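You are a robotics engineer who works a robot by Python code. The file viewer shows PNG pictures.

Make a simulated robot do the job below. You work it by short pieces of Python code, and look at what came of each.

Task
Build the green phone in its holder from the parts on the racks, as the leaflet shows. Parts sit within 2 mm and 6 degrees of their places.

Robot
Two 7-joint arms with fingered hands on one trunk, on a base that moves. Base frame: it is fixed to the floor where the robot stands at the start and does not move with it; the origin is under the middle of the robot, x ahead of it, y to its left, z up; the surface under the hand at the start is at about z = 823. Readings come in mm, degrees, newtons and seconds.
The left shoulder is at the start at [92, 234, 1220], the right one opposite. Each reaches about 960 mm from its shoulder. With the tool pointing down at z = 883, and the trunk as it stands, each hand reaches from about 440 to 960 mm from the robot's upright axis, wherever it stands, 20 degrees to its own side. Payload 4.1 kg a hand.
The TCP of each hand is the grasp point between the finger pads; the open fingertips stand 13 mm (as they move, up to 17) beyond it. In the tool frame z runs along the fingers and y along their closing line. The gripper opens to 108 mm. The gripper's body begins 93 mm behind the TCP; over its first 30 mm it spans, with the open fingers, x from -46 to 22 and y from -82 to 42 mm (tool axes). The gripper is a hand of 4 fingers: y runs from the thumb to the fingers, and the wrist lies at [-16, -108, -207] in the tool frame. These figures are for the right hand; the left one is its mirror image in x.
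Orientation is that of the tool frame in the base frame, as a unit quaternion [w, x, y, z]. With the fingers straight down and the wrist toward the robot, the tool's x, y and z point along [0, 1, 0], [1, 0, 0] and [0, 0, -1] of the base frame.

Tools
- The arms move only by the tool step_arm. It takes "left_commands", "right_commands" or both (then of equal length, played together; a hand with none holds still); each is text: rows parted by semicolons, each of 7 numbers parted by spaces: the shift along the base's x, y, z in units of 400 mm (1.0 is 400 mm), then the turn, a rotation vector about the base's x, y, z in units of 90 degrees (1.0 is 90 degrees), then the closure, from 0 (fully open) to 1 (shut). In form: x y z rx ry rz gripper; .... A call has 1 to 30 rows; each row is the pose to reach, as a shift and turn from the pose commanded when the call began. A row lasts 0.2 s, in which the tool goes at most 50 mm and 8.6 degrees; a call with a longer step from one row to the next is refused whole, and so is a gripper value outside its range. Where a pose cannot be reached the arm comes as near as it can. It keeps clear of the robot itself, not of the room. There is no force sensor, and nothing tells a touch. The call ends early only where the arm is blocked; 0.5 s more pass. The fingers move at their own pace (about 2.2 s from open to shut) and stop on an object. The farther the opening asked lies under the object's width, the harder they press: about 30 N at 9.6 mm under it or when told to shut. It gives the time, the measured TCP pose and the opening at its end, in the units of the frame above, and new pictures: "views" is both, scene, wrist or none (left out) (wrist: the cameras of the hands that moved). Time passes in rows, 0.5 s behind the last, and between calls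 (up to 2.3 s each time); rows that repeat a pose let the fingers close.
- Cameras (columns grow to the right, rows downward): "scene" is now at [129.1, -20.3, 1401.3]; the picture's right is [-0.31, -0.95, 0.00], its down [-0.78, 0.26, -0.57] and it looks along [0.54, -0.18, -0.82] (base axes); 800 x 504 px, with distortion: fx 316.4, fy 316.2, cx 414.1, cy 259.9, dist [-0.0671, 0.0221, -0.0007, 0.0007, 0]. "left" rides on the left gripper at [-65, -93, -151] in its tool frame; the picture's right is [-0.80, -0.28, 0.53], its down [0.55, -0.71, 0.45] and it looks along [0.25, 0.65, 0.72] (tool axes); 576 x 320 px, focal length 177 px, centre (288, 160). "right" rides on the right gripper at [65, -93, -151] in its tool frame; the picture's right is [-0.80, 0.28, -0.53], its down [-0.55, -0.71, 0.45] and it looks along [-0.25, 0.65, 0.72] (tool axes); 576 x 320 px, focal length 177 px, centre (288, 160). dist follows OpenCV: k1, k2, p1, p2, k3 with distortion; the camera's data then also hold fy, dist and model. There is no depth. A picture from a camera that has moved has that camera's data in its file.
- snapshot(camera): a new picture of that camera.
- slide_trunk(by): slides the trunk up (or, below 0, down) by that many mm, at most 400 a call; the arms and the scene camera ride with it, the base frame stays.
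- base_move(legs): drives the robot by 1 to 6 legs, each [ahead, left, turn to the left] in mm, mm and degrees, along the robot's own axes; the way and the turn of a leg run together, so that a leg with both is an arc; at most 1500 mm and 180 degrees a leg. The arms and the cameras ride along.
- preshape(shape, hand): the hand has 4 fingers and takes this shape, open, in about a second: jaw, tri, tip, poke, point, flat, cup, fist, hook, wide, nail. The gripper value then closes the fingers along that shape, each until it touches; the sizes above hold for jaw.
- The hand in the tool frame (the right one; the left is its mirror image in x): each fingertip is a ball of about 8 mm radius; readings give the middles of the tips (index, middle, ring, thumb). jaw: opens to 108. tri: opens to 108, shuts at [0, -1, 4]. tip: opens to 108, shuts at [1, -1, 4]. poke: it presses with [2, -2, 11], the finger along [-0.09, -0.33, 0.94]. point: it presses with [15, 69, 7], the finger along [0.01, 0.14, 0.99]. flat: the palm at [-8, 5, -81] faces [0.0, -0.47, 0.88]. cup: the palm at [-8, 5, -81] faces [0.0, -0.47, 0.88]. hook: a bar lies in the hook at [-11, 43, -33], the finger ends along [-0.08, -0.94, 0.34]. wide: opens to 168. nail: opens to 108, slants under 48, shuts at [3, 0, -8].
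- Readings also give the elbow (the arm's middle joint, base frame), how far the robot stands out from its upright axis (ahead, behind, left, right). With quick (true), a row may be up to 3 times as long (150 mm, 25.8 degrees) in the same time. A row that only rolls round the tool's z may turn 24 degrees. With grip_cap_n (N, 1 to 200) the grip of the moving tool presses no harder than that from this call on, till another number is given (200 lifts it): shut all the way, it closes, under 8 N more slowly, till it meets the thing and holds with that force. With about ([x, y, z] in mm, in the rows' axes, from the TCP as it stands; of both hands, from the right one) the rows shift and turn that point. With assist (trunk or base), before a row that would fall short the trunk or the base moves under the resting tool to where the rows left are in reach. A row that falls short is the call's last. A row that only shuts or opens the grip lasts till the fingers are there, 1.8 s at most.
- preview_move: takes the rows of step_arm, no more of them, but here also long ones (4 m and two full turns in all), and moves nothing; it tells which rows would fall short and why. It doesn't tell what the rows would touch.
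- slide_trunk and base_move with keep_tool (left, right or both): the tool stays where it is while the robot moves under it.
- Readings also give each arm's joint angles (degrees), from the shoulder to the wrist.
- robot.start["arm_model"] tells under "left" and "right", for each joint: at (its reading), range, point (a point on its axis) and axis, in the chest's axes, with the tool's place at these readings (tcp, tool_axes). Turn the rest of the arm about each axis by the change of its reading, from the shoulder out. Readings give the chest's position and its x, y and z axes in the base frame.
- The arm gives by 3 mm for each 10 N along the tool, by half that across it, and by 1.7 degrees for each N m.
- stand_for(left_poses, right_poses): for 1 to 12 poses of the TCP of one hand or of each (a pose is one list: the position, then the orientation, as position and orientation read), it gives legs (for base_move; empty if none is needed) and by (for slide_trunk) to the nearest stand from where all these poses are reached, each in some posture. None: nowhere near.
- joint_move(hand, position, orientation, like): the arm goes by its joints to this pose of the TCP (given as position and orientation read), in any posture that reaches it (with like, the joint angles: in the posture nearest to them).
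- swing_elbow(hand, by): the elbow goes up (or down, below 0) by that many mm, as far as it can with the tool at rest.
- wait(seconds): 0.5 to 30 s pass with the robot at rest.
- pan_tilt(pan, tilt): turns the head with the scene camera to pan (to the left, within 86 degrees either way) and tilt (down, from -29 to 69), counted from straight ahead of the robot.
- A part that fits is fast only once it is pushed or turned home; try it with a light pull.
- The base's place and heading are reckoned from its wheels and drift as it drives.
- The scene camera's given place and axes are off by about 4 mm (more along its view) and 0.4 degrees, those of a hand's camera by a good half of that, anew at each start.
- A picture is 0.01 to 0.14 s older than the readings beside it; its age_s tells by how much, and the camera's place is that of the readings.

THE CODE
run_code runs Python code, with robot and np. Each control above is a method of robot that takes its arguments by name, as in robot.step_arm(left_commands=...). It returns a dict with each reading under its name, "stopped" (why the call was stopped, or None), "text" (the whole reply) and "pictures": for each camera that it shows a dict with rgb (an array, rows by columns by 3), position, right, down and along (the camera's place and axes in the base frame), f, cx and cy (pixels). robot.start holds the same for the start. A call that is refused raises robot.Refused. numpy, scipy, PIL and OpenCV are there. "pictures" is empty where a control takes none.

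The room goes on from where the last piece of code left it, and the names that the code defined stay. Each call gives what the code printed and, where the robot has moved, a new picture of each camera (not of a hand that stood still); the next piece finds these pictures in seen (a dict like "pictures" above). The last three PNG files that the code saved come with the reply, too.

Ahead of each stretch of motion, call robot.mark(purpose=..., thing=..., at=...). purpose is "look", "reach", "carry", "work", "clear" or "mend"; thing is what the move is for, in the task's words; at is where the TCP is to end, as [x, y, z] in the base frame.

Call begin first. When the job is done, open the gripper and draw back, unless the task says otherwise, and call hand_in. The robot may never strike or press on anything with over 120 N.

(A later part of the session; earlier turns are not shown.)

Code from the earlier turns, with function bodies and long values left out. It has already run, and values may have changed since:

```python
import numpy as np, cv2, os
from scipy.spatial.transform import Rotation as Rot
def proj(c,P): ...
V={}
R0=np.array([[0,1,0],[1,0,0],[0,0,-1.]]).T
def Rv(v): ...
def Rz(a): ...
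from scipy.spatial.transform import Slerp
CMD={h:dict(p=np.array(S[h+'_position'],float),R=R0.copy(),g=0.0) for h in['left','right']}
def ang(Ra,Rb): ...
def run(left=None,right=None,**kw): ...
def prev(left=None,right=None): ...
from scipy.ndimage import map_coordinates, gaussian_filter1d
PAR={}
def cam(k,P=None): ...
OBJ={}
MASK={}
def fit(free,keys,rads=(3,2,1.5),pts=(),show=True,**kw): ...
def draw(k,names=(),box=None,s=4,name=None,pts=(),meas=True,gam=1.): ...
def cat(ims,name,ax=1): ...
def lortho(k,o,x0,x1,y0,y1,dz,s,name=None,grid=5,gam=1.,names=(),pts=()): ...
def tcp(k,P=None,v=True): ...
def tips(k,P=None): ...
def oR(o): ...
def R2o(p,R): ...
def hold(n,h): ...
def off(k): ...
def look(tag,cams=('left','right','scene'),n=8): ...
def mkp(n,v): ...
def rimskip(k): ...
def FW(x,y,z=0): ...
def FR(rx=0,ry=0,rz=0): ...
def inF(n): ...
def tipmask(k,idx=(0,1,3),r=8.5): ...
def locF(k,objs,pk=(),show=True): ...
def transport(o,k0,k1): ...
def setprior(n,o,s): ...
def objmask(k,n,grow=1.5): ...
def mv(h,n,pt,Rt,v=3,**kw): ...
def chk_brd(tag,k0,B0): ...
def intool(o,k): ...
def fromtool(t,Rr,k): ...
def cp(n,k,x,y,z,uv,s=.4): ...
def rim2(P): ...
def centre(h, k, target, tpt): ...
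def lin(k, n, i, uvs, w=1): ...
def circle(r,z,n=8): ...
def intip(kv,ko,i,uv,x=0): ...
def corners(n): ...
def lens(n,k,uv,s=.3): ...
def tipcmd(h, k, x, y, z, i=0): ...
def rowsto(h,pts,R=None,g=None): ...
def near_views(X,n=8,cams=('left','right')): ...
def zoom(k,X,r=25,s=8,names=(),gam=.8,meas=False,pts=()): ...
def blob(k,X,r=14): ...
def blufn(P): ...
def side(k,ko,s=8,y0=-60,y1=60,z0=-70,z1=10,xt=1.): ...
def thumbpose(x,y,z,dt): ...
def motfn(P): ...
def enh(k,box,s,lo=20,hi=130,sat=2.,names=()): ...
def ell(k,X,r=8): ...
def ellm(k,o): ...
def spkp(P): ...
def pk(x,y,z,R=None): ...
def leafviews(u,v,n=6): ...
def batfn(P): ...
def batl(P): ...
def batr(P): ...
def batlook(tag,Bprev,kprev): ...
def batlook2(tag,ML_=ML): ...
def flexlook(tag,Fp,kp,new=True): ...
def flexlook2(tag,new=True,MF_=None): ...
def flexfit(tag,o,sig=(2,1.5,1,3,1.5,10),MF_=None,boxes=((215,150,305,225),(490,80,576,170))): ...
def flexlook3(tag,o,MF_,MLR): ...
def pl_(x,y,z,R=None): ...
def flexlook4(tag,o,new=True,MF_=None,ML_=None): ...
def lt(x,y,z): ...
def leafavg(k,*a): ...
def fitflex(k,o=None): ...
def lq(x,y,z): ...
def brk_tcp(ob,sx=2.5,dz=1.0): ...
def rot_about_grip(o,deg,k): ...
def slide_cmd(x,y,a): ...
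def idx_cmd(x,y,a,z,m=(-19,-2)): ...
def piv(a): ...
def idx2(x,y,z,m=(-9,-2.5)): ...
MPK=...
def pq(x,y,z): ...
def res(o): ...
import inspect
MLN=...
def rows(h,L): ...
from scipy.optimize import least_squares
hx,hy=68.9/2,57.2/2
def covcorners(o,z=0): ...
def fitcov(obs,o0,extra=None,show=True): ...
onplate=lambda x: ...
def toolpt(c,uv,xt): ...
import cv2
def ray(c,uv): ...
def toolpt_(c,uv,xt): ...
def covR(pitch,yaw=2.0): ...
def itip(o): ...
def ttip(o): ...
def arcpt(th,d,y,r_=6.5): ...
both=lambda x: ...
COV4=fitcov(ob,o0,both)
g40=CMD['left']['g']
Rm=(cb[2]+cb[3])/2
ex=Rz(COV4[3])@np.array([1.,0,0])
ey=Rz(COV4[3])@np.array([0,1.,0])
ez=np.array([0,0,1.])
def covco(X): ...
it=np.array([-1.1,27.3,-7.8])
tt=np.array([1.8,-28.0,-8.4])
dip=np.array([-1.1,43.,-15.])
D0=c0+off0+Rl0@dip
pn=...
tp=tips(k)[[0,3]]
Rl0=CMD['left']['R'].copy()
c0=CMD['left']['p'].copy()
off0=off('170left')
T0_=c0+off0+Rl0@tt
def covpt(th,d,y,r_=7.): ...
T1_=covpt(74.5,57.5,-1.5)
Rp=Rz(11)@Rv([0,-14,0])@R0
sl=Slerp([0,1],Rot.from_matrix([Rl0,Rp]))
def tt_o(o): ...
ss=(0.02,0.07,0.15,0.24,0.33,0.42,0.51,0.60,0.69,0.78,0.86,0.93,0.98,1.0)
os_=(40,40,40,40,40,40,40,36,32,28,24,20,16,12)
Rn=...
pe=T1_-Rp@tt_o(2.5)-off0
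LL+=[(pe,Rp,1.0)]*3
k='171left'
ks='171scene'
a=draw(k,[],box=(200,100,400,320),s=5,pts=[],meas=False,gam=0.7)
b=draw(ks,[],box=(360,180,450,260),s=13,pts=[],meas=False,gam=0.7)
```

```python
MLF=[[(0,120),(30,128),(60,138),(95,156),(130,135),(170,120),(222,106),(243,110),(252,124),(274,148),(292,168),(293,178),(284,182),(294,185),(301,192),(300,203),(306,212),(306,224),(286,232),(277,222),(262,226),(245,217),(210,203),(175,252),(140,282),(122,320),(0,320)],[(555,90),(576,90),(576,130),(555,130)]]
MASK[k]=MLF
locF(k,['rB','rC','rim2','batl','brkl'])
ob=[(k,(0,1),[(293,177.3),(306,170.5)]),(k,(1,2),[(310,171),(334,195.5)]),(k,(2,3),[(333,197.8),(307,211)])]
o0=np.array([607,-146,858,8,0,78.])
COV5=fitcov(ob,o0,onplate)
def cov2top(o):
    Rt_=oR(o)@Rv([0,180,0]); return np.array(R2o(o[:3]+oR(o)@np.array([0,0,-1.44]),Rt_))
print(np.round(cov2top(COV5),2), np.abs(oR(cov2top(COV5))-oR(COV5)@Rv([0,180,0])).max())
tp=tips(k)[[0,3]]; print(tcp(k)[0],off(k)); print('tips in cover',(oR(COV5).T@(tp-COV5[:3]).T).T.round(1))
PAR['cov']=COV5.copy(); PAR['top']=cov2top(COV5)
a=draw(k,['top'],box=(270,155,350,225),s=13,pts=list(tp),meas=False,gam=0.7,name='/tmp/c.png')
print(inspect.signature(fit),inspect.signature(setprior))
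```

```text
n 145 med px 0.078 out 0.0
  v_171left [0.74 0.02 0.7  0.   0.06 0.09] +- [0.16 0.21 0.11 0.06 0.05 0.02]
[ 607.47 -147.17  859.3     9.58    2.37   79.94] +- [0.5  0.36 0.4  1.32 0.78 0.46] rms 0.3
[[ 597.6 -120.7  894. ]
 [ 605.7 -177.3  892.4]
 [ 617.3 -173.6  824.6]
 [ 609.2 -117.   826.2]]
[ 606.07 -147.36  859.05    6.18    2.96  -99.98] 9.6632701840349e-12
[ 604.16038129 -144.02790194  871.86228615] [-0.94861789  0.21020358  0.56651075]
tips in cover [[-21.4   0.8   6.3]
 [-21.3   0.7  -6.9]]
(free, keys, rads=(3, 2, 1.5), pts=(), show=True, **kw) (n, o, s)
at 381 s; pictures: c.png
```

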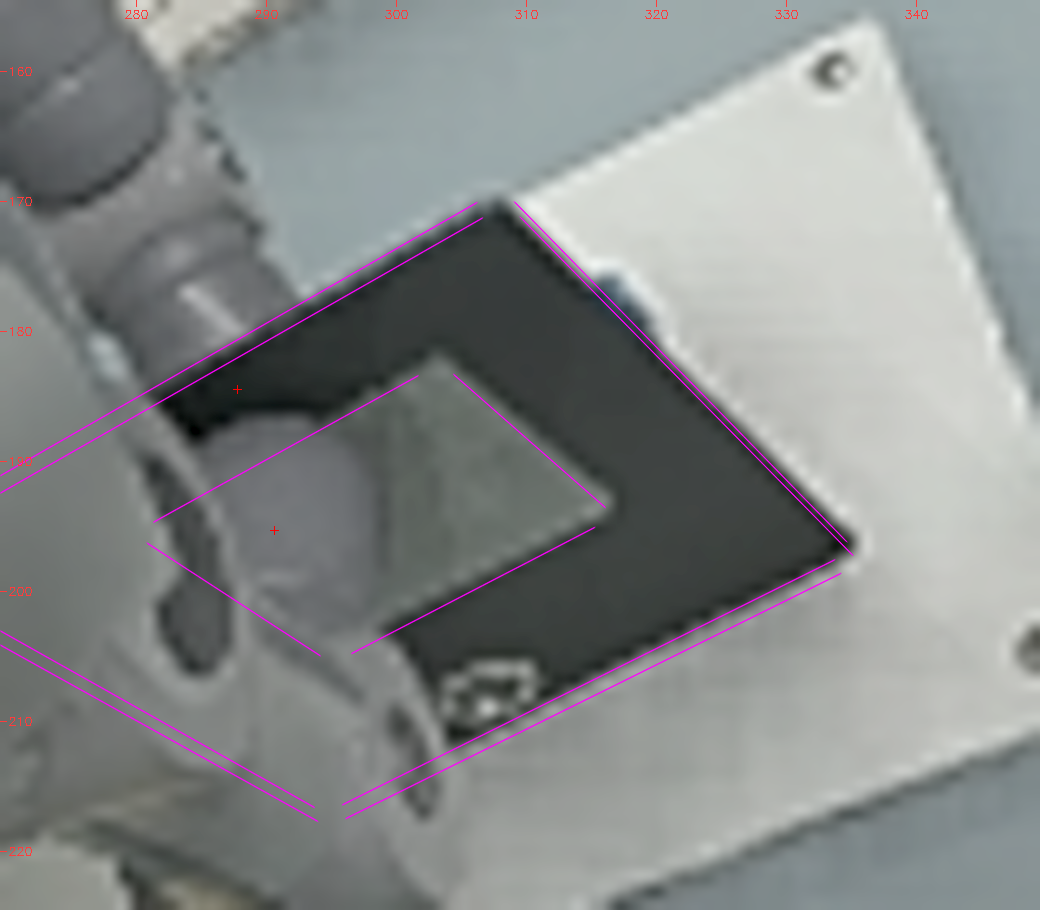

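```python
PAR['top']=np.zeros(6)
try:
    segs=OBJ['top'][0](PAR)
except Exception as e:
    print('err',e); segs=None
print([np.round(s,1).tolist() if np.size(s)<10 else (np.round(s[0],1).tolist(),np.round(s[-1],1).tolist()) for s in segs])
print([kk for kk in PAR if kk.startswith('top')],[PAR[kk] for kk in PAR if kk.startswith('top')])
PAR['top']=cov2top(COV5)
```

```text
[[[34.4, -26.6, 0.0], [34.4, 26.6, 0.0]], [[32.4, 28.6, 0.0], [-32.4, 28.6, 0.0]], [[-34.4, 26.6, 0.0], [-34.4, -26.6, 0.0]], [[-32.4, -28.6, 0.0], [32.4, -28.6, 0.0]], [[34.4, -26.6, -1.4], [34.4, 26.6, -1.4]], [[32.4, 28.6, -1.4], [-32.4, 28.6, -1.4]], [[-34.4, 26.6, -1.4], [-34.4, -26.6, -1.4]], [[-32.4, -28.6, -1.4], [32.4, -28.6, -1.4]], [[22.2, -14.2, 0.1], [22.2, 10.1, 0.1]], [[20.2, 12.1, 0.1], [-6.2, 12.1, 0.1]], [[-8.2, 10.1, 0.1], [-8.2, -14.2, 0.1]], [[-6.2, -16.2, 0.1], [20.2, -16.2, 0.1]]]
['topx', 'top', 'topd'] [array([ 7.00524439, -2.05808034, 30.36778978, 28.2999884 ]), array([0., 0., 0., 0., 0., 0.]), array([68.8769656 , 57.20400146,  1.43706246])]
at 381 s; pictures: none, as the robot has not moved
```

```python
def edgepts(k,a,b,pol,n=14,rad=2.2,t0=0.05,t1=0.95):
    # sub-pixel edge points along the projected 3D segment a-b; pol=+1: brighter to the left of a->b in the picture
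    c=cam(k); im=V[k]['avg'].astype(float).mean(2); out=[]
    mk=np.zeros(im.shape,np.uint8)
    for pg in MASK.get(k,[]): cv2.fillPoly(mk,[np.round(np.array(pg)).astype(np.int32)],1)
    ts=np.linspace(t0,t1,n); P=proj(c,a+np.outer(ts,b-a)); d=P[-1]-P[0]; d/=np.linalg.norm(d); nn=np.array([d[1],-d[0]])
    s=np.arange(-rad-1,rad+1.01,0.1)
    for u in P:
        q=u+np.outer(s,nn)
        if not(1<q[:,0].min() and q[:,0].max()<im.shape[1]-2 and 1<q[:,1].min() and q[:,1].max()<im.shape[0]-2): continue
        if mk[q[:,1].round().astype(int),q[:,0].round().astype(int)].any(): continue
        pr=np.mean([map_coordinates(im,[(q+d*e)[:,1],(q+d*e)[:,0]],order=3,mode='nearest') for e in (-0.7,0,0.7)],0)
        g=gaussian_filter1d(pr,4,order=1)*(pol if pol else 1)
        if not pol: g=np.abs(g)
        g[np.abs(s)>rad]=-1; i=g.argmax()
        if g[i]>0.5 and abs(s[i])<rad-0.05: out.append(q[i])
    return np.array(out)
def fitseg(items,o0,extra=None,iters=3,show=True,sig=(10,10,10,15,15,15),rad=2.2):
    # items: (view, a, b) in object coordinates; object pose as position + rotation vector increment
    p0=np.array(o0[:3],float); R0_=oR(o0); x=np.zeros(6)
    def pose_(x): return p0+x[:3],Rv(x[3:])@R0_
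    for it_ in range(iters):
        pp,RR=pose_(x)
        E=[(kk,np.array(a,float),np.array(b,float),edgepts(kk,pp+RR@np.array(a,float),pp+RR@np.array(b,float),0,rad=rad if it_==0 else 1.3)) for kk,a,b in items]
        cs={kk:cam(kk) for kk,_,_ in items}
        def rs(x):
            pp,RR=pose_(x); out=[]
            for kk,a,b,U in E:
                if len(U)==0: continue
                A,B=proj(cs[kk],np.array([pp+RR@a,pp+RR@b])); d=(B-A)/np.linalg.norm(B-A)
                out+=list(((U[:,0]-A[0])*d[1]-(U[:,1]-A[1])*d[0])/0.3)
            out+=list(x/np.array(sig))
            if extra: out+=list(extra(pp,RR))
            return np.array(out)
        s=least_squares(rs,x,loss='soft_l1'); x=s.x
    pp,RR=pose_(x); o=np.array(R2o(pp,RR))
    if show: print('n',[len(e[3]) for e in E],'med',np.median(np.abs(s.fun)).round(2),o.round(2),'+-',np.sqrt(np.diag(np.linalg.inv(s.jac.T@s.jac))).round(2))
    return o
th_=1.44
def topitems(k): return [(k,(hx,-27,-th_),(hx,27,-th_)),(k,(-33,-hy,-th_),(33,-hy,-th_)),(k,(-hx,-27,0),(-hx,-1,0)),(k,(22.2,-15,0),(22.2,11,0)),(k,(-7,-16.2,0),(21,-16.2,0)),(k,(-8.2,-15,0),(-8.2,11,0))]
mid_=(tp[0]+tp[1])/2
pin=lambda pp,RR:[((RR.T@(mid_-pp))[2]+0.72)/0.6]
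TOP5=fitseg(topitems(k),cov2top(COV5),pin)
PAR['top']=TOP5.copy()
def topcorners(o,z=0): return np.array([o[:3]+oR(o)@np.array([sx*hx,sy*hy,z]) for sx,sy in ((1,1),(1,-1),(-1,-1),(-1,1))])
print(topcorners(TOP5,-0.72).round(1))
p,Rr=tcp(k); print('in tool',(Rr.T@(topcorners(TOP5,-0.72)-p).T).T.round(1)); print('tips in top',(oR(TOP5).T@(tp-TOP5[:3]).T).T.round(1))
MASK[ks]=[[(100,260),(370,180),(470,170),(470,280),(250,330),(100,420)],[(465,150),(540,150),(540,240),(465,240)]]
a=draw(k,['top'],box=(270,155,350,225),s=13,pts=list(tp),meas=False,gam=0.7)
b=draw(ks,['top','rB'],box=(370,195,425,240),s=20,pts=list(tp),meas=False,gam=0.7)
cat([a,b],'/tmp/d.png',1)
```

```text
n [3, 14, 14, 4, 14, 10] med 0.34 [ 607.86 -147.25  858.1     5.07    2.79 -100.71] +- [1.14 0.6  1.33 0.43 0.33 0.61]
[[ 598.8 -120.5  892.8]
 [ 605.8 -177.2  891.3]
 [ 618.3 -173.9  823.6]
 [ 611.4 -117.1  825.2]]
in tool [[ 24.1   4.5 -20.5]
 [-32.9   0.1 -20. ]
 [-32.   -4.   48.8]
 [ 25.1   0.4  48.3]]
tips in top [[22.6  1.  -6.4]
 [22.6  0.6  6.8]]
at 381 s; pictures: none, as the robot has not moved
```

View /tmp/d.png

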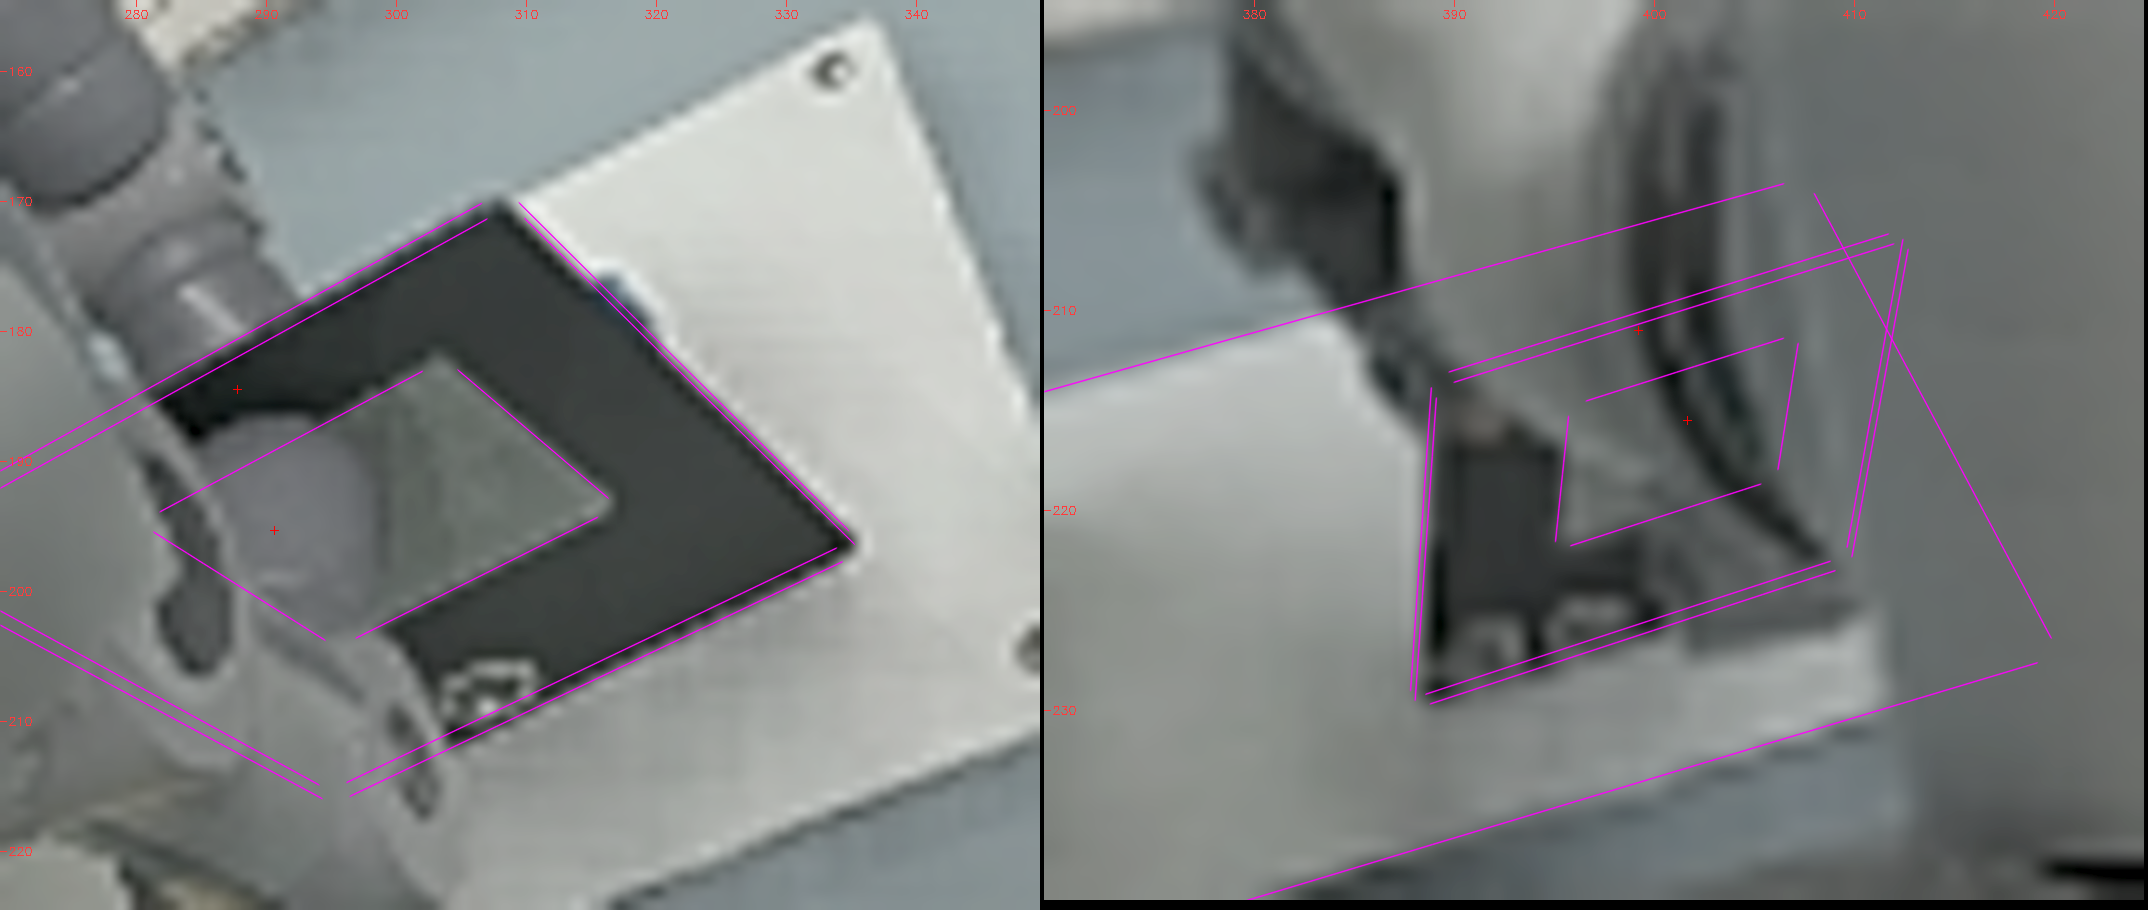

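```python
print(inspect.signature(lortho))
print([kk for kk in PAR if not kk.startswith('v_')])
for n in ('gold','sil','red','brd','bat','brk'):
    if n in PAR:
        try: print(n,np.round(inF(n),2) if not isinstance(inF(n),tuple) else inF(n))
        except Exception as e: print(n,e)
for kk in ('164left','166left','168left','169left'):
    print(kk,(FR().T@(cam(kk)['position']-FW(0,0,0))).round(0))
ims=[lortho(kk,PAR['frm'],-45,45,10,90,5.3,10) for kk in ('166left','168left')]
cat(ims,'/tmp/e.png',1)
```

```text
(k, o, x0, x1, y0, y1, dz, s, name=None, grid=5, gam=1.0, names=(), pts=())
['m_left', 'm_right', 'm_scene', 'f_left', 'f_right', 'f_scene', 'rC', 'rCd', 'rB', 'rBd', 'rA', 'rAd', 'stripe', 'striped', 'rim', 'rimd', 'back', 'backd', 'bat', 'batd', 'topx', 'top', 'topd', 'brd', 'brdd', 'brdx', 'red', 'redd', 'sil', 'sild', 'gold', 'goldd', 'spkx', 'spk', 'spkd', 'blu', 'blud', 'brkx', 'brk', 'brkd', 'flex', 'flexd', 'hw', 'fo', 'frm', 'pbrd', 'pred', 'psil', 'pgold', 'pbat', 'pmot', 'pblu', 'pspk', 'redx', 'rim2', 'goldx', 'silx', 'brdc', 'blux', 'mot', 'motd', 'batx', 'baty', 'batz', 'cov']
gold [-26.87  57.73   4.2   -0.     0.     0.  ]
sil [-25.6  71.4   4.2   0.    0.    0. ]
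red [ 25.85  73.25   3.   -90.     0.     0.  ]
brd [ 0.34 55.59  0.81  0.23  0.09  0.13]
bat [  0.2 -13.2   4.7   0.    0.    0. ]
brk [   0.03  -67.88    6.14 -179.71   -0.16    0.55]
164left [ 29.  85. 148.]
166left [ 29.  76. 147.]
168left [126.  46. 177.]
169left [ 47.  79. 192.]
at 381 s; pictures: e.png
```

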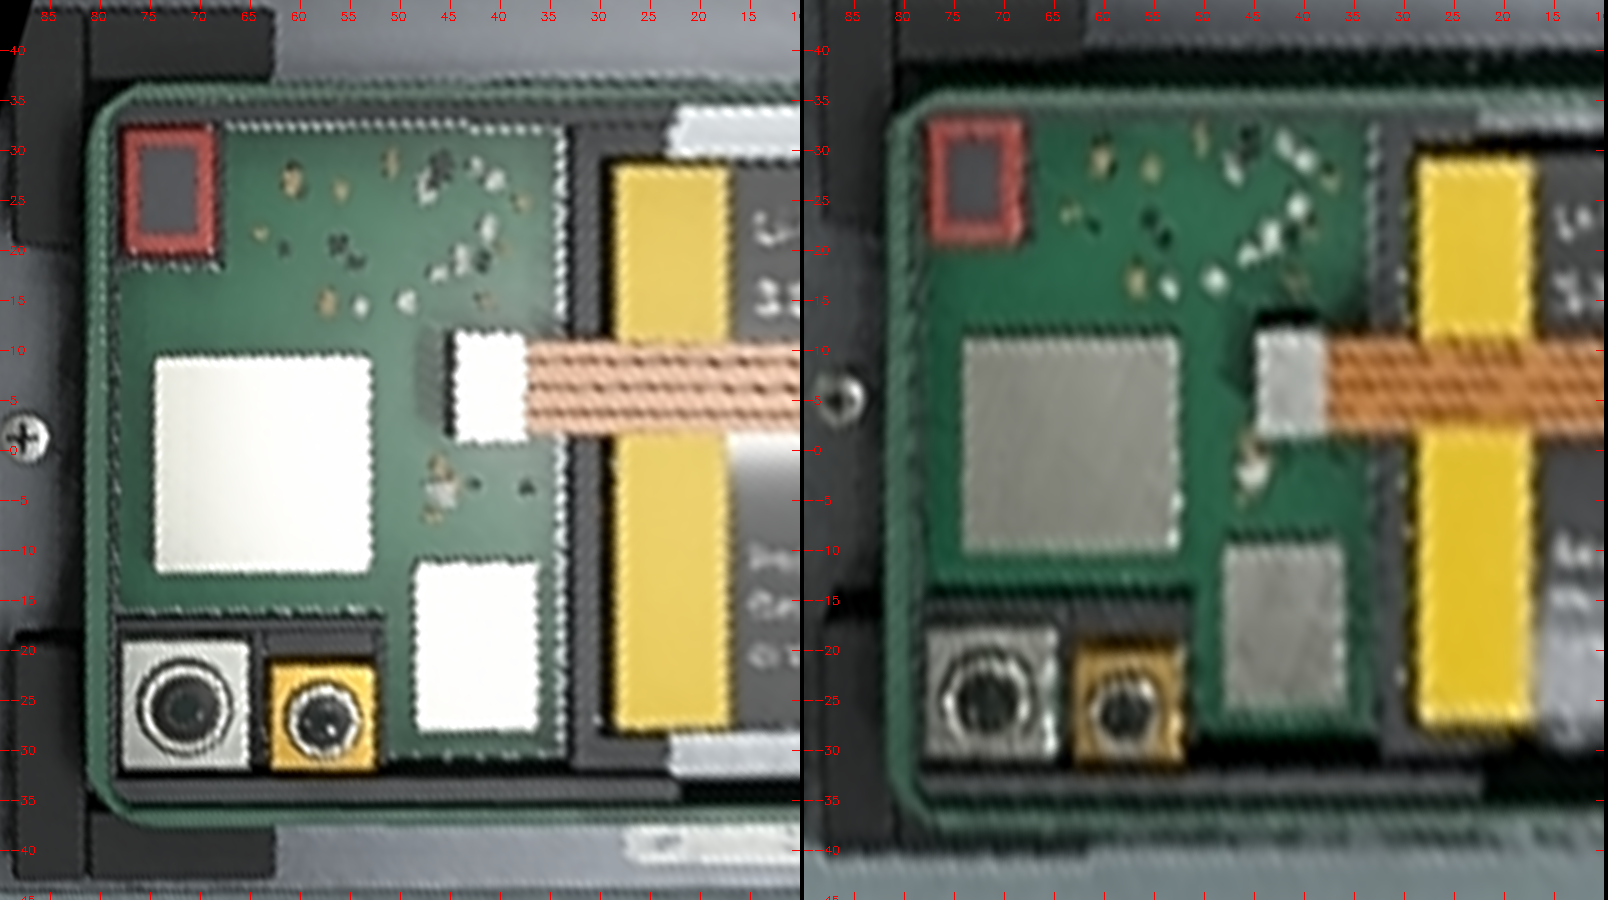

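```python
k='171left'; p,Rr=tcp(k); off0=off(k); Rl0=CMD['left']['R'].copy()
Rt0=oR(TOP5); Rloc=np.array([-hx,0,-th_])       # middle of the ring edge, plain side
TOP5c=TOP5.copy(); TOP5c[:3]+=np.array([0,0,0.5])
Redge0=TOP5c[:3]+Rt0@Rloc; print(Redge0)
def topR(al): return FR()@Rv([0,-al,0])
def hand_for(Rpos,Rt_,o=TOP5c,p=p,Rc=Rl0):
    dR=Rt_@oR(o).T; R0e=o[:3]+oR(o)@Rloc
    return Rpos+dR@(p-R0e),dR@Rc
sl=Slerp([0,1],Rot.from_matrix([Rt0,topR(52)]))
Rh=FW(-33.0,49.5,11.0); print(Rh)
LL=[]
for s_,sx,z in ((0,-0.005,828),(0.02,0.0,836),(0.08,0.04,846),(0.18,0.13,854),(0.30,0.26,858),(0.43,0.41,859),(0.56,0.57,859),(0.69,0.72,858.5),(0.81,0.85,857),(0.91,0.94,854.5),(0.97,0.985,851.5),(1,1,Rh[2])):
    Rp_=Redge0+(Rh-Redge0)*max(sx,0); Rp_[2]=z
    pn,Rn=hand_for(Rp_,sl(s_).as_matrix())
    LL.append((pn-off0,Rn,1.0))
print([round(np.linalg.norm(a[0]-b[0]),1) for a,b in zip(LL[1:],LL[:-1])],[round(ang(a[1],b[1]),1) for a,b in zip(LL[1:],LL[:-1])])
print(pn,Rn.round(2))
r=robot.preview_move(left_commands=rows('left',LL)); print(r['text'])
print(robot.start['arm_model']['left'])
```

```text
[ 615.53799555 -145.39229276  825.04089855]
[468.63361234 -81.16873292 848.7559996 ]
[np.float64(8.2), np.float64(11.4), np.float64(14.0), np.float64(17.3), np.float64(19.6), np.float64(21.3), np.float64(19.9), np.float64(17.4), np.float64(12.2), np.float64(7.0), np.float64(3.8)] [np.float64(1.0), np.float64(2.9), np.float64(4.9), np.float64(5.9), np.float64(6.4), np.float64(6.4), np.float64(6.4), np.float64(5.9), np.float64(4.9), np.float64(2.9), np.float64(1.5)]
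[496.14969644 -75.54893388 887.93299515] [[-0.13  0.81 -0.57]
 [ 0.99  0.12 -0.04]
 [ 0.04 -0.57 -0.82]]
every row is in reach
left fingertips at the last pose, as now bent (base frame): [[506.0, -79.0, 891.0], [522.0, -65.0, 937.0], [522.0, -48.0, 946.0], [495.0, -80.0, 900.0]]
{'at': [80.87, 35.1, -49.83, 104.66, 53.95, -103.57, 72.84], 'range': [[-66.0, 170.0], [-23.0, 147.0], [-147.0, 147.0], [2.0, 144.0], [-164.0, 164.0], [-115.0, 115.0], [-172.0, 172.0]], 'point': [[61.7, 163.5, 0.6], [83.0, 231.7, 18.3], [191.0, 270.6, 13.0], [453.3, 333.8, 11.9], [493.4, 238.9, 51.3], [561.4, 49.3, 170.0], [595.0, 49.5, 126.5]], 'axis': [[0.0021, -0.9548, -0.2972], [0.1522, -0.2934, 0.9438], [-0.9398, -0.3385, 0.0463], [0.081, -0.3525, -0.9323], [-0.0832, 0.9297, -0.3587], [-0.7554, -0.2936, -0.5858], [-0.6123, -0.0022, 0.7906]], 'slides': [False, False, False, False, False, False, False], 'tcp': [672.3, 33.7, -35.6], 'tool_axes': [[-0.0002, 1.0, 0.0026], [0.9999, 0.0001, 0.0132], [0.0132, 0.0026, -0.9999]]}
at 381 s; pictures: scene
```

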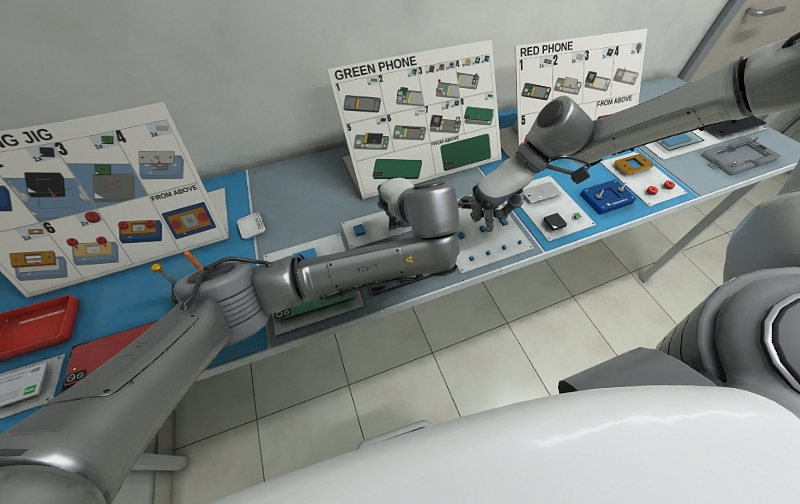

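```python
Rh=FW(-33.0,49.5,13.0)
LL=[]
for s_,sx,z in ((0,0,828),(0.02,0.0,836),(0.08,0.04,846),(0.18,0.13,855),(0.30,0.26,860),(0.43,0.41,861),(0.56,0.57,861),(0.69,0.72,860.5),(0.81,0.85,859),(0.91,0.94,856.5),(0.97,0.985,853.5),(1,1,Rh[2])):
    Rp_=Redge0+(Rh-Redge0)*sx; Rp_[2]=z
    pn,Rn=hand_for(Rp_,sl(s_).as_matrix())
    LL.append((pn-off0,Rn,1.0))
robot.mark(purpose='carry',thing='top cover',at=[float(x) for x in pn.round(1)])
r=run(left=LL)
look('172',('left','scene','right'))
k='172left'; MASK[k]=MLF; ks='172scene'
a=draw(k,[],box=(200,100,420,320),s=5,pts=[],meas=False,gam=0.7)
b=draw(ks,[],box=(345,215,435,300),s=13,pts=[],meas=False,gam=0.7)
cat([a,b],'/tmp/f.png',1)
```

```text
left p [495.5 -76.8 890.1] err [-1.6 -1.   0.7] rot err [-0.21  0.09  0.23] open 0.0 tips [[-3.1, 7.3, -8.4], [8.3, -3.1, -63.0], [27.4, -4.7, -70.6], [-3.1, -5.8, -8.9]] 
   q [67.1, 20.3, -67.2, 107.4, 68.7, -101.3, 101.9] elbow [450.1, 268.9, 1081.6]
t 384.3 chest [9.3, 0.5, 1205.5] base [-3.6, 2.1, -0.1]
at 384 s; pictures: scene, left
```

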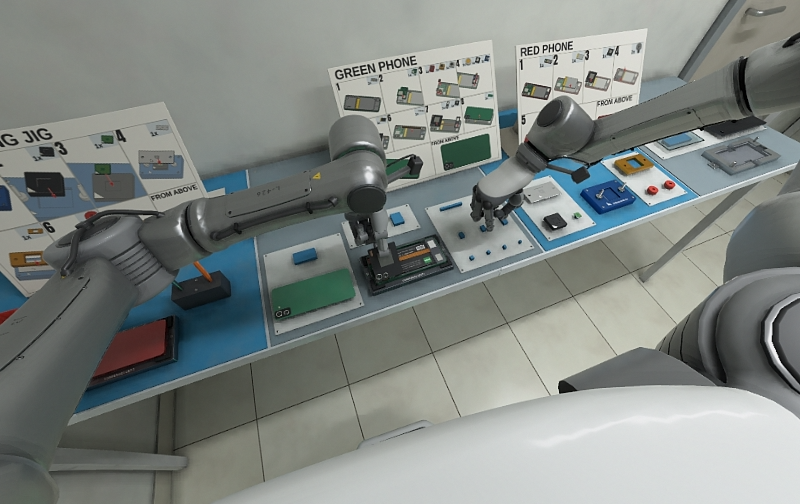

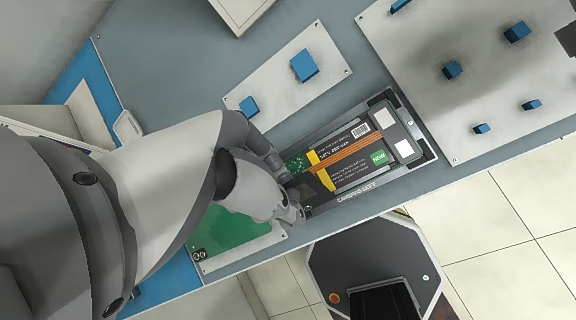

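View /tmp/f.png

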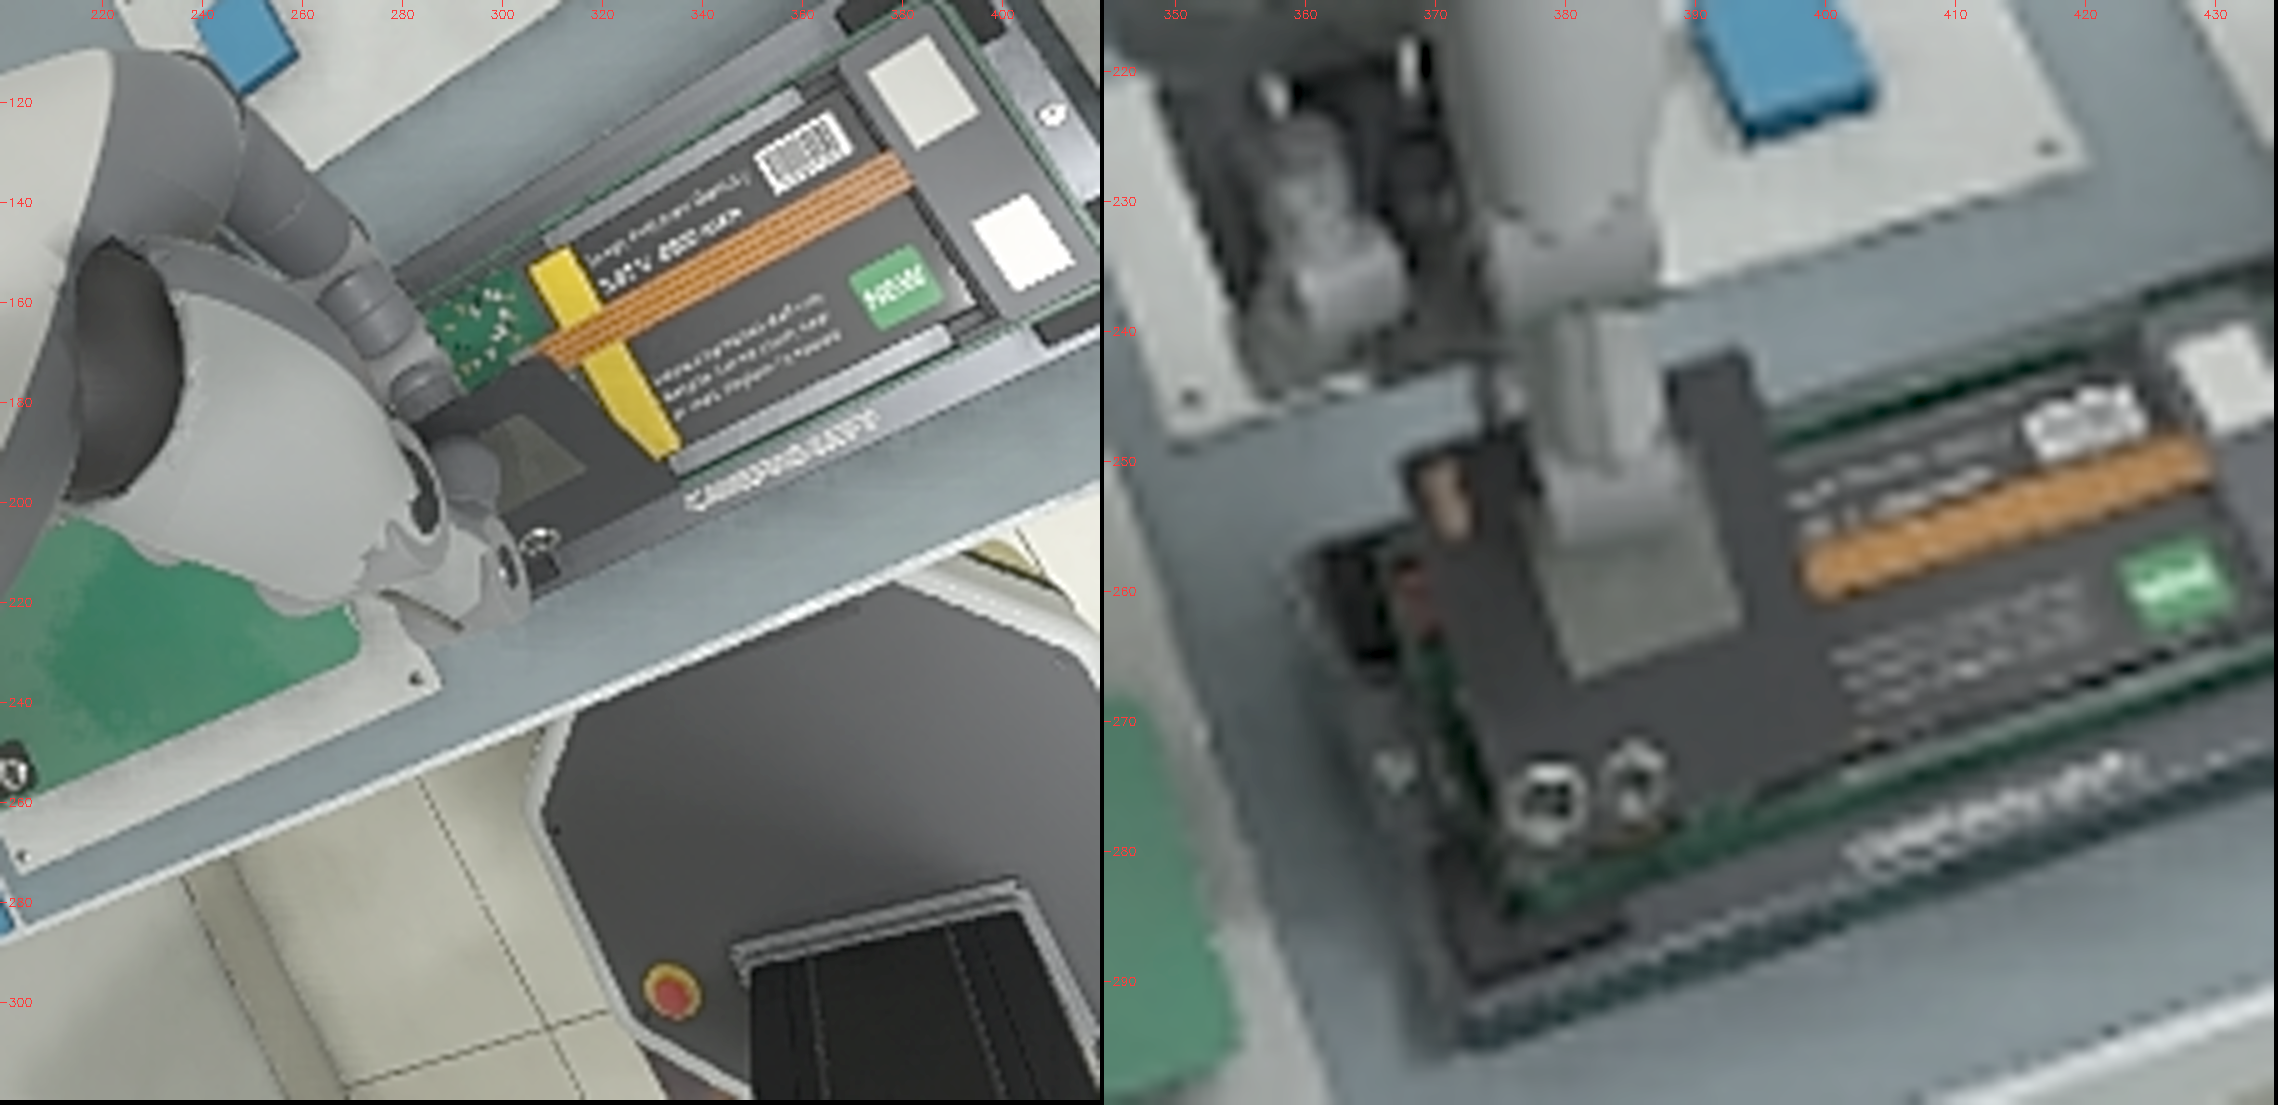

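```python
def held_top(k0,o,k1):
    p0,Ra=tcp(k0); p1,Rb=tcp(k1); dR=Rb@Ra.T
    return np.array(R2o(p1+dR@(o[:3]-p0),dR@oR(o)))
def quadmask(kk,o,grow=3):
    cs=np.array([o[:3]+oR(o)@np.array([sx*(hx+grow),sy*(hy+grow),-0.7]) for sx,sy in ((1,1),(1,-1),(-1,-1),(-1,1))])
    return [tuple(u) for u in proj(cam(kk),cs)]
TOP6=held_top('171left',TOP5,k)
MASK[k]=MLF+[quadmask(k,TOP6)]
locF(k,['rA','rB','rC','rim2','batl','brkl','back'])
MS4=[[(0,200),(330,110),(425,110),(425,185),(388,205),(390,250),(345,248),(340,215),(200,260),(100,330),(0,400)],[(465,150),(540,150),(540,240),(465,240)]]
MASK[ks]=MS4+[quadmask(ks,TOP6,5)]
locF(ks,['rA','rB','rC','rim2','batl','brkl','back'])
TOP6=held_top('171left',TOP5,k)
def inFp(X): return (FR().T@(np.atleast_2d(X)-FW(0,0,0)).T).T
print('predicted R corners',inFp(topcorners(TOP6,-th_)[2:]).round(2), off(k))
PAR['top']=TOP6.copy()
kr='172right'
print(proj(cam(kr),topcorners(TOP6)))
a=draw(k,['top','rim2'],box=(270,155,350,225),s=12,meas=False,gam=0.6)
b=draw(ks,['top','rim2'],box=(360,235,410,290),s=15,meas=False,gam=0.6)
u=proj(cam(kr),TOP6[None,:3])[0]
c=draw(kr,['top','rim2'],box=(int(u[0]-35),int(u[1]-35),int(u[0]+35),int(u[1]+35)),s=12,meas=False,gam=0.6)
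cat([a,b,c],'/tmp/g.png',1)
```

```text
n 174 med px 0.078 out 0.0
  v_172left [-0.2  -0.11 -0.15 -0.05  0.14 -0.02] +- [0.22 0.19 0.09 0.04 0.04 0.02]
n 133 med px 0.073 out 0.0
  v_172scene [ 0.16  0.38  0.11 -0.02  0.01 -0.03] +- [0.51 0.5  0.32 0.04 0.04 0.03]
predicted R corners [[-33.56  20.53  12.85]
 [-33.64  77.73  12.61]] [-1.02288072  0.04963859  0.50666286]
[[337.10942572  85.38663969]
 [333.86717866  99.17869199]
 [297.66785275 104.81715009]
 [304.22047407  91.50555385]]
at 384 s; pictures: none, as the robot has not moved
```

View /tmp/g.png

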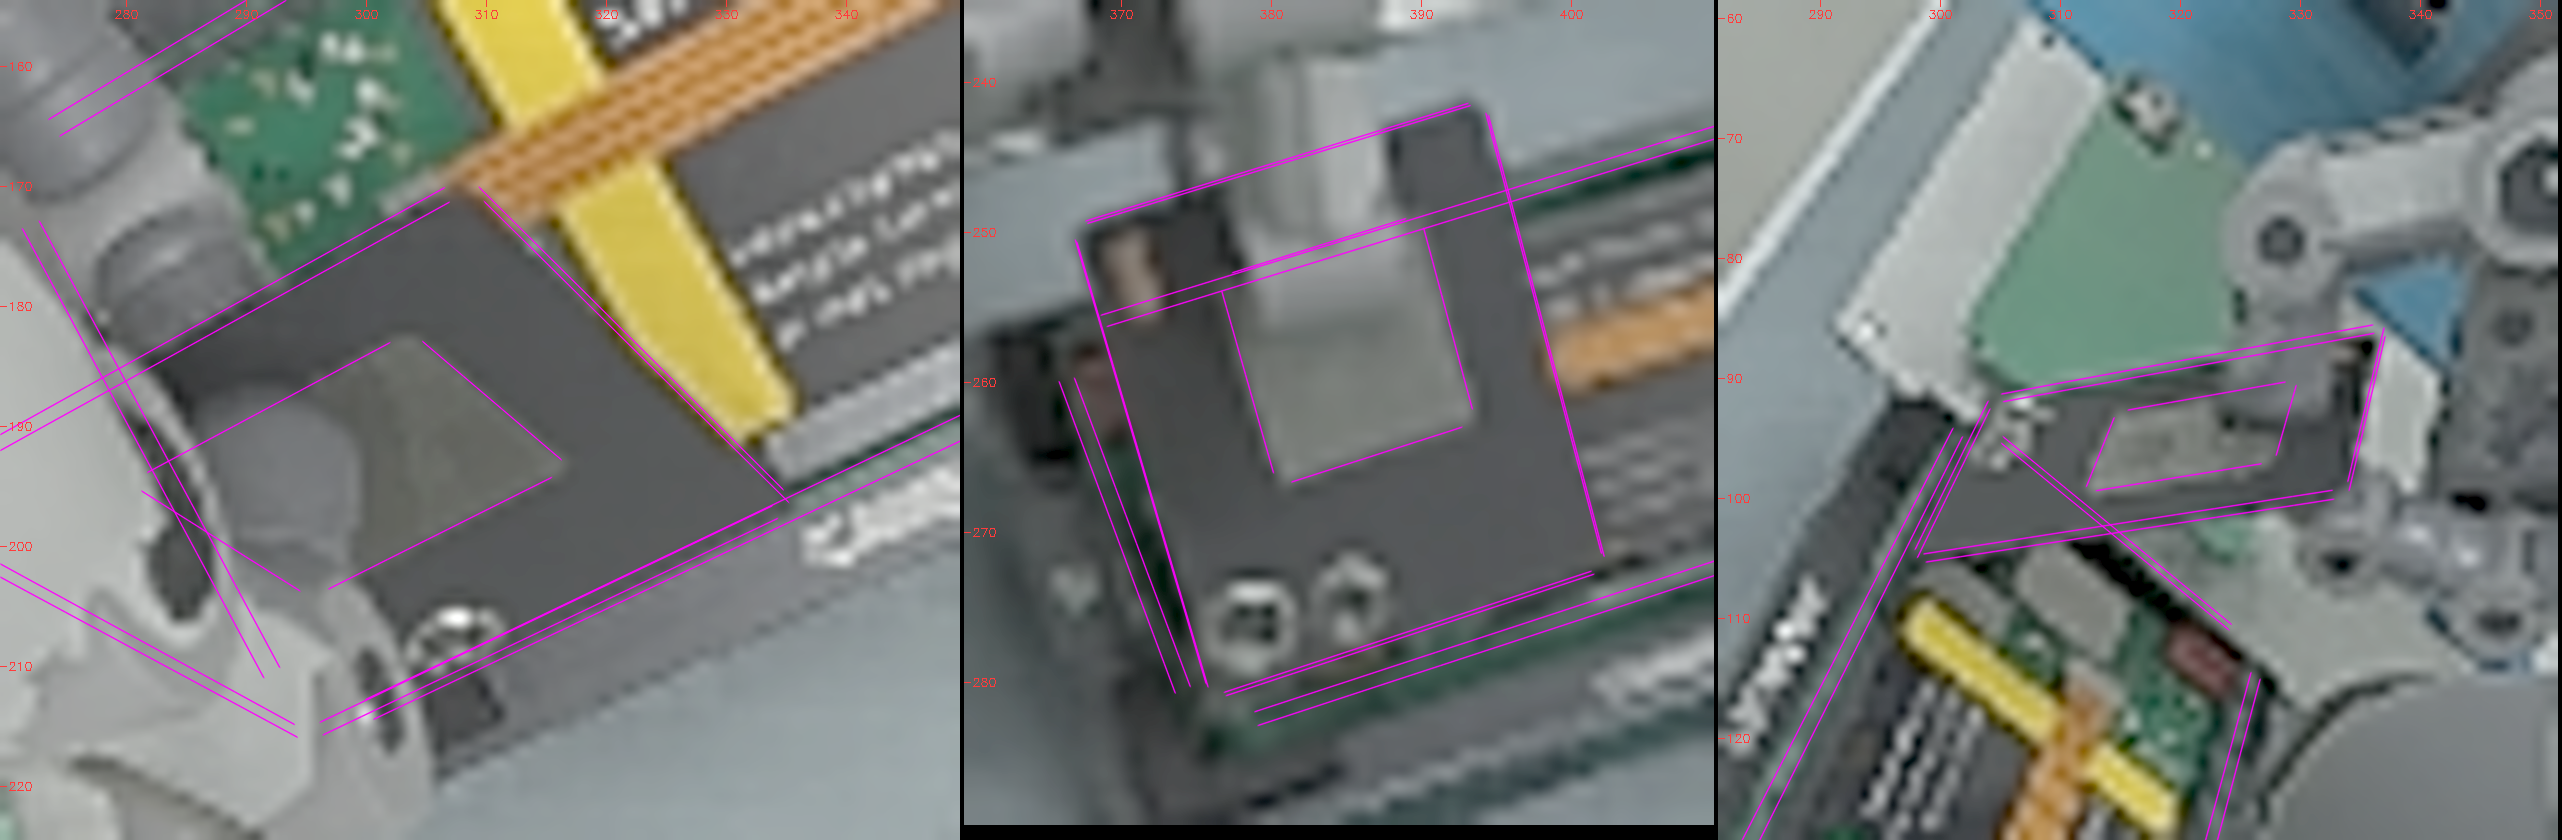

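```python
MASK[kr]=MPK+[quadmask(kr,TOP6),[(320,20),(420,20),(420,115),(335,115),(322,90)]]
locF(kr,['rA','rC','rim2','batl','brkl','back'])
MASK[k]=MLF; MASK[ks]=[[(374,225),(389,225),(391,256),(376,259)]]; MASK[kr]=[[(322,60),(337,60),(336,96),(322,96)]]
def it3(k,ks,kr):
    lab=lambda kk:[(kk,(-7,-16.2,0),(21,-16.2,0)),(kk,(-8.2,-15,0),(-8.2,11,0))]
    return [(k,(hx,-27,-th_),(hx,27,-th_)),(k,(-30,-hy,-th_),(15,-hy,-th_)),(k,(-hx,-27,0),(-hx,-1,0)),(k,(22.2,-15,0),(22.2,11,0))]+lab(k)+\
      [(ks,(hx,-27,0),(hx,27,0)),(ks,(20,-hy,0),(33,-hy,0)),(ks,(22,hy,0),(33,hy,0)),(ks,(-7,12.1,0),(10,12.1,0))]+lab(ks)+\
      [(kr,(-30,hy,0),(10,hy,0)),(kr,(0,-hy,-th_),(30,-hy,-th_))]+lab(kr)
TOP6f=fitseg(it3(k,ks,kr),TOP6,rad=1.5)
print(inFp(topcorners(TOP6f,-th_)).round(2)); print(inFp(topcorners(TOP6,-th_)).round(2))
tp=tips(k)[[0,3]];print('tips in top',(oR(TOP6f).T@(tp-TOP6f[:3]).T).T.round(1))
```

```text
n 77 med px 0.061 out 0.0
  v_172right [ 0.23 -0.56  0.23  0.    0.    0.02] +- [0.35 0.24 0.13 0.05 0.06 0.04]
n [1, 11, 14, 4, 14, 10, 4, 14, 12, 13, 6, 14, 12, 11, 9, 14] med 0.34 [488.18 -80.42 878.32   3.63  -1.05 -51.24] +- [0.07 0.08 0.16 0.27 0.17 0.23]
[[  9.32  78.06  66.07]
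 [  9.17  20.86  66.98]
 [-33.96  20.12  13.26]
 [-33.81  77.31  12.34]]
[[  8.98  78.01  66.75]
 [  9.06  20.81  66.99]
 [-33.56  20.53  12.85]
 [-33.64  77.73  12.61]]
tips in top [[23.1  1.6 -6. ]
 [22.7  0.5  7. ]]
at 384 s; pictures: none, as the robot has not moved
```

```python
c0=CMD['left']['p'].copy(); F_=FR()
LL=rowsto('left',[c0+F_@np.array(d) for d in ((0.5,0.5,-2.5),(0.6,0.8,-5),(0.5,0.8,-6.8),(0.4,0.8,-7.8))])
robot.mark(purpose='carry',thing='top cover',at=[float(x) for x in (LL[-1][0]+off(k)).round(1)])
r=run(left=LL)
def look3(tag,oprev,kprev,ms=MS4,ml=MLF,held=True):
    look(tag,('left','scene','right')); k,ks,kr=tag+'left',tag+'scene',tag+'right'
    o=held_top(kprev,oprev,k) if held else oprev
    MASK[k]=ml+[quadmask(k,o)]; locF(k,['rA','rB','rC','rim2','batl','brkl','back'],show=False)
    MASK[ks]=ms+[quadmask(ks,o,5)]; locF(ks,['rA','rB','rC','rim2','batl','brkl','back'],show=False)
    MASK[kr]=MPK+[quadmask(kr,o),[(320,20),(420,20),(420,125),(335,125),(322,90)]]; locF(kr,['rA','rC','rim2','batl','brkl','back'],show=False)
    o=held_top(kprev,oprev,k) if held else oprev
    MASK[k]=ml; MASK[ks]=[]; MASK[kr]=[]
    return k,ks,kr,o
def show3(k,ks,kr,o,fn,names=('top','rim2'),pts=()):
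    PAR['top']=np.array(o).copy(); ims=[]
    for kk,rr,s in ((k,40,10),(ks,27,15),(kr,30,13)):
        u=proj(cam(kk),np.array(o[:3])[None])[0]
        ims.append(draw(kk,list(names),box=(int(u[0]-rr),int(u[1]-rr),int(u[0]+rr),int(u[1]+rr)),s=s,meas=False,gam=0.6,pts=list(pts)))
    cat(ims,fn,1)
k,ks,kr,TOP7=look3('173',(TOP6+TOP6f)/2,'172left')
MASK[ks]=[[(374,225),(389,225),(391,259),(376,262)]]; MASK[kr]=[[(322,60),(337,60),(336,99),(322,99)]]
TOP7f=fitseg(it3(k,ks,kr),TOP7,rad=1.5)
print(off(k)); print(inFp(topcorners(TOP7,-th_)).round(2)); print(inFp(topcorners(TOP7f,-th_)).round(2))
show3(k,ks,kr,TOP7f,'/tmp/h.png',names=())
```

```text
left p [495.9 -76.1 883.1] err [-1.6 -1.2  1.5] rot err [-0.21  0.09  0.23] open 0.0 tips [[-3.1, 7.3, -8.4], [8.3, -3.1, -63.0], [27.4, -4.7, -70.6], [-3.1, -5.8, -8.9]] 
   q [69.2, 21.6, -70.6, 107.2, 70.1, -97.4, 102.7] elbow [451.1, 273.2, 1093.8]
t 385.4 chest [9.3, 0.6, 1205.4] base [-3.6, 2.1, -0.1]
n [2, 13, 14, 4, 14, 10, 5, 14, 12, 11, 5, 14, 13, 12, 11, 14] med 0.34 [488.95 -79.01 870.95   4.19  -1.72 -49.37] +- [0.08 0.08 0.16 0.27 0.22 0.24]
[-0.42292323  0.50715246  0.90995174]
[[ 10.17  79.26  59.02]
 [ 10.17  22.06  59.57]
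 [-32.73  21.55   5.65]
 [-32.72  78.74   5.1 ]]
[[ 10.85  79.78  57.64]
 [ 11.    22.6   59.16]
 [-33.85  21.1    6.87]
 [-34.    78.28   5.36]]
at 385 s; pictures: scene, left
```

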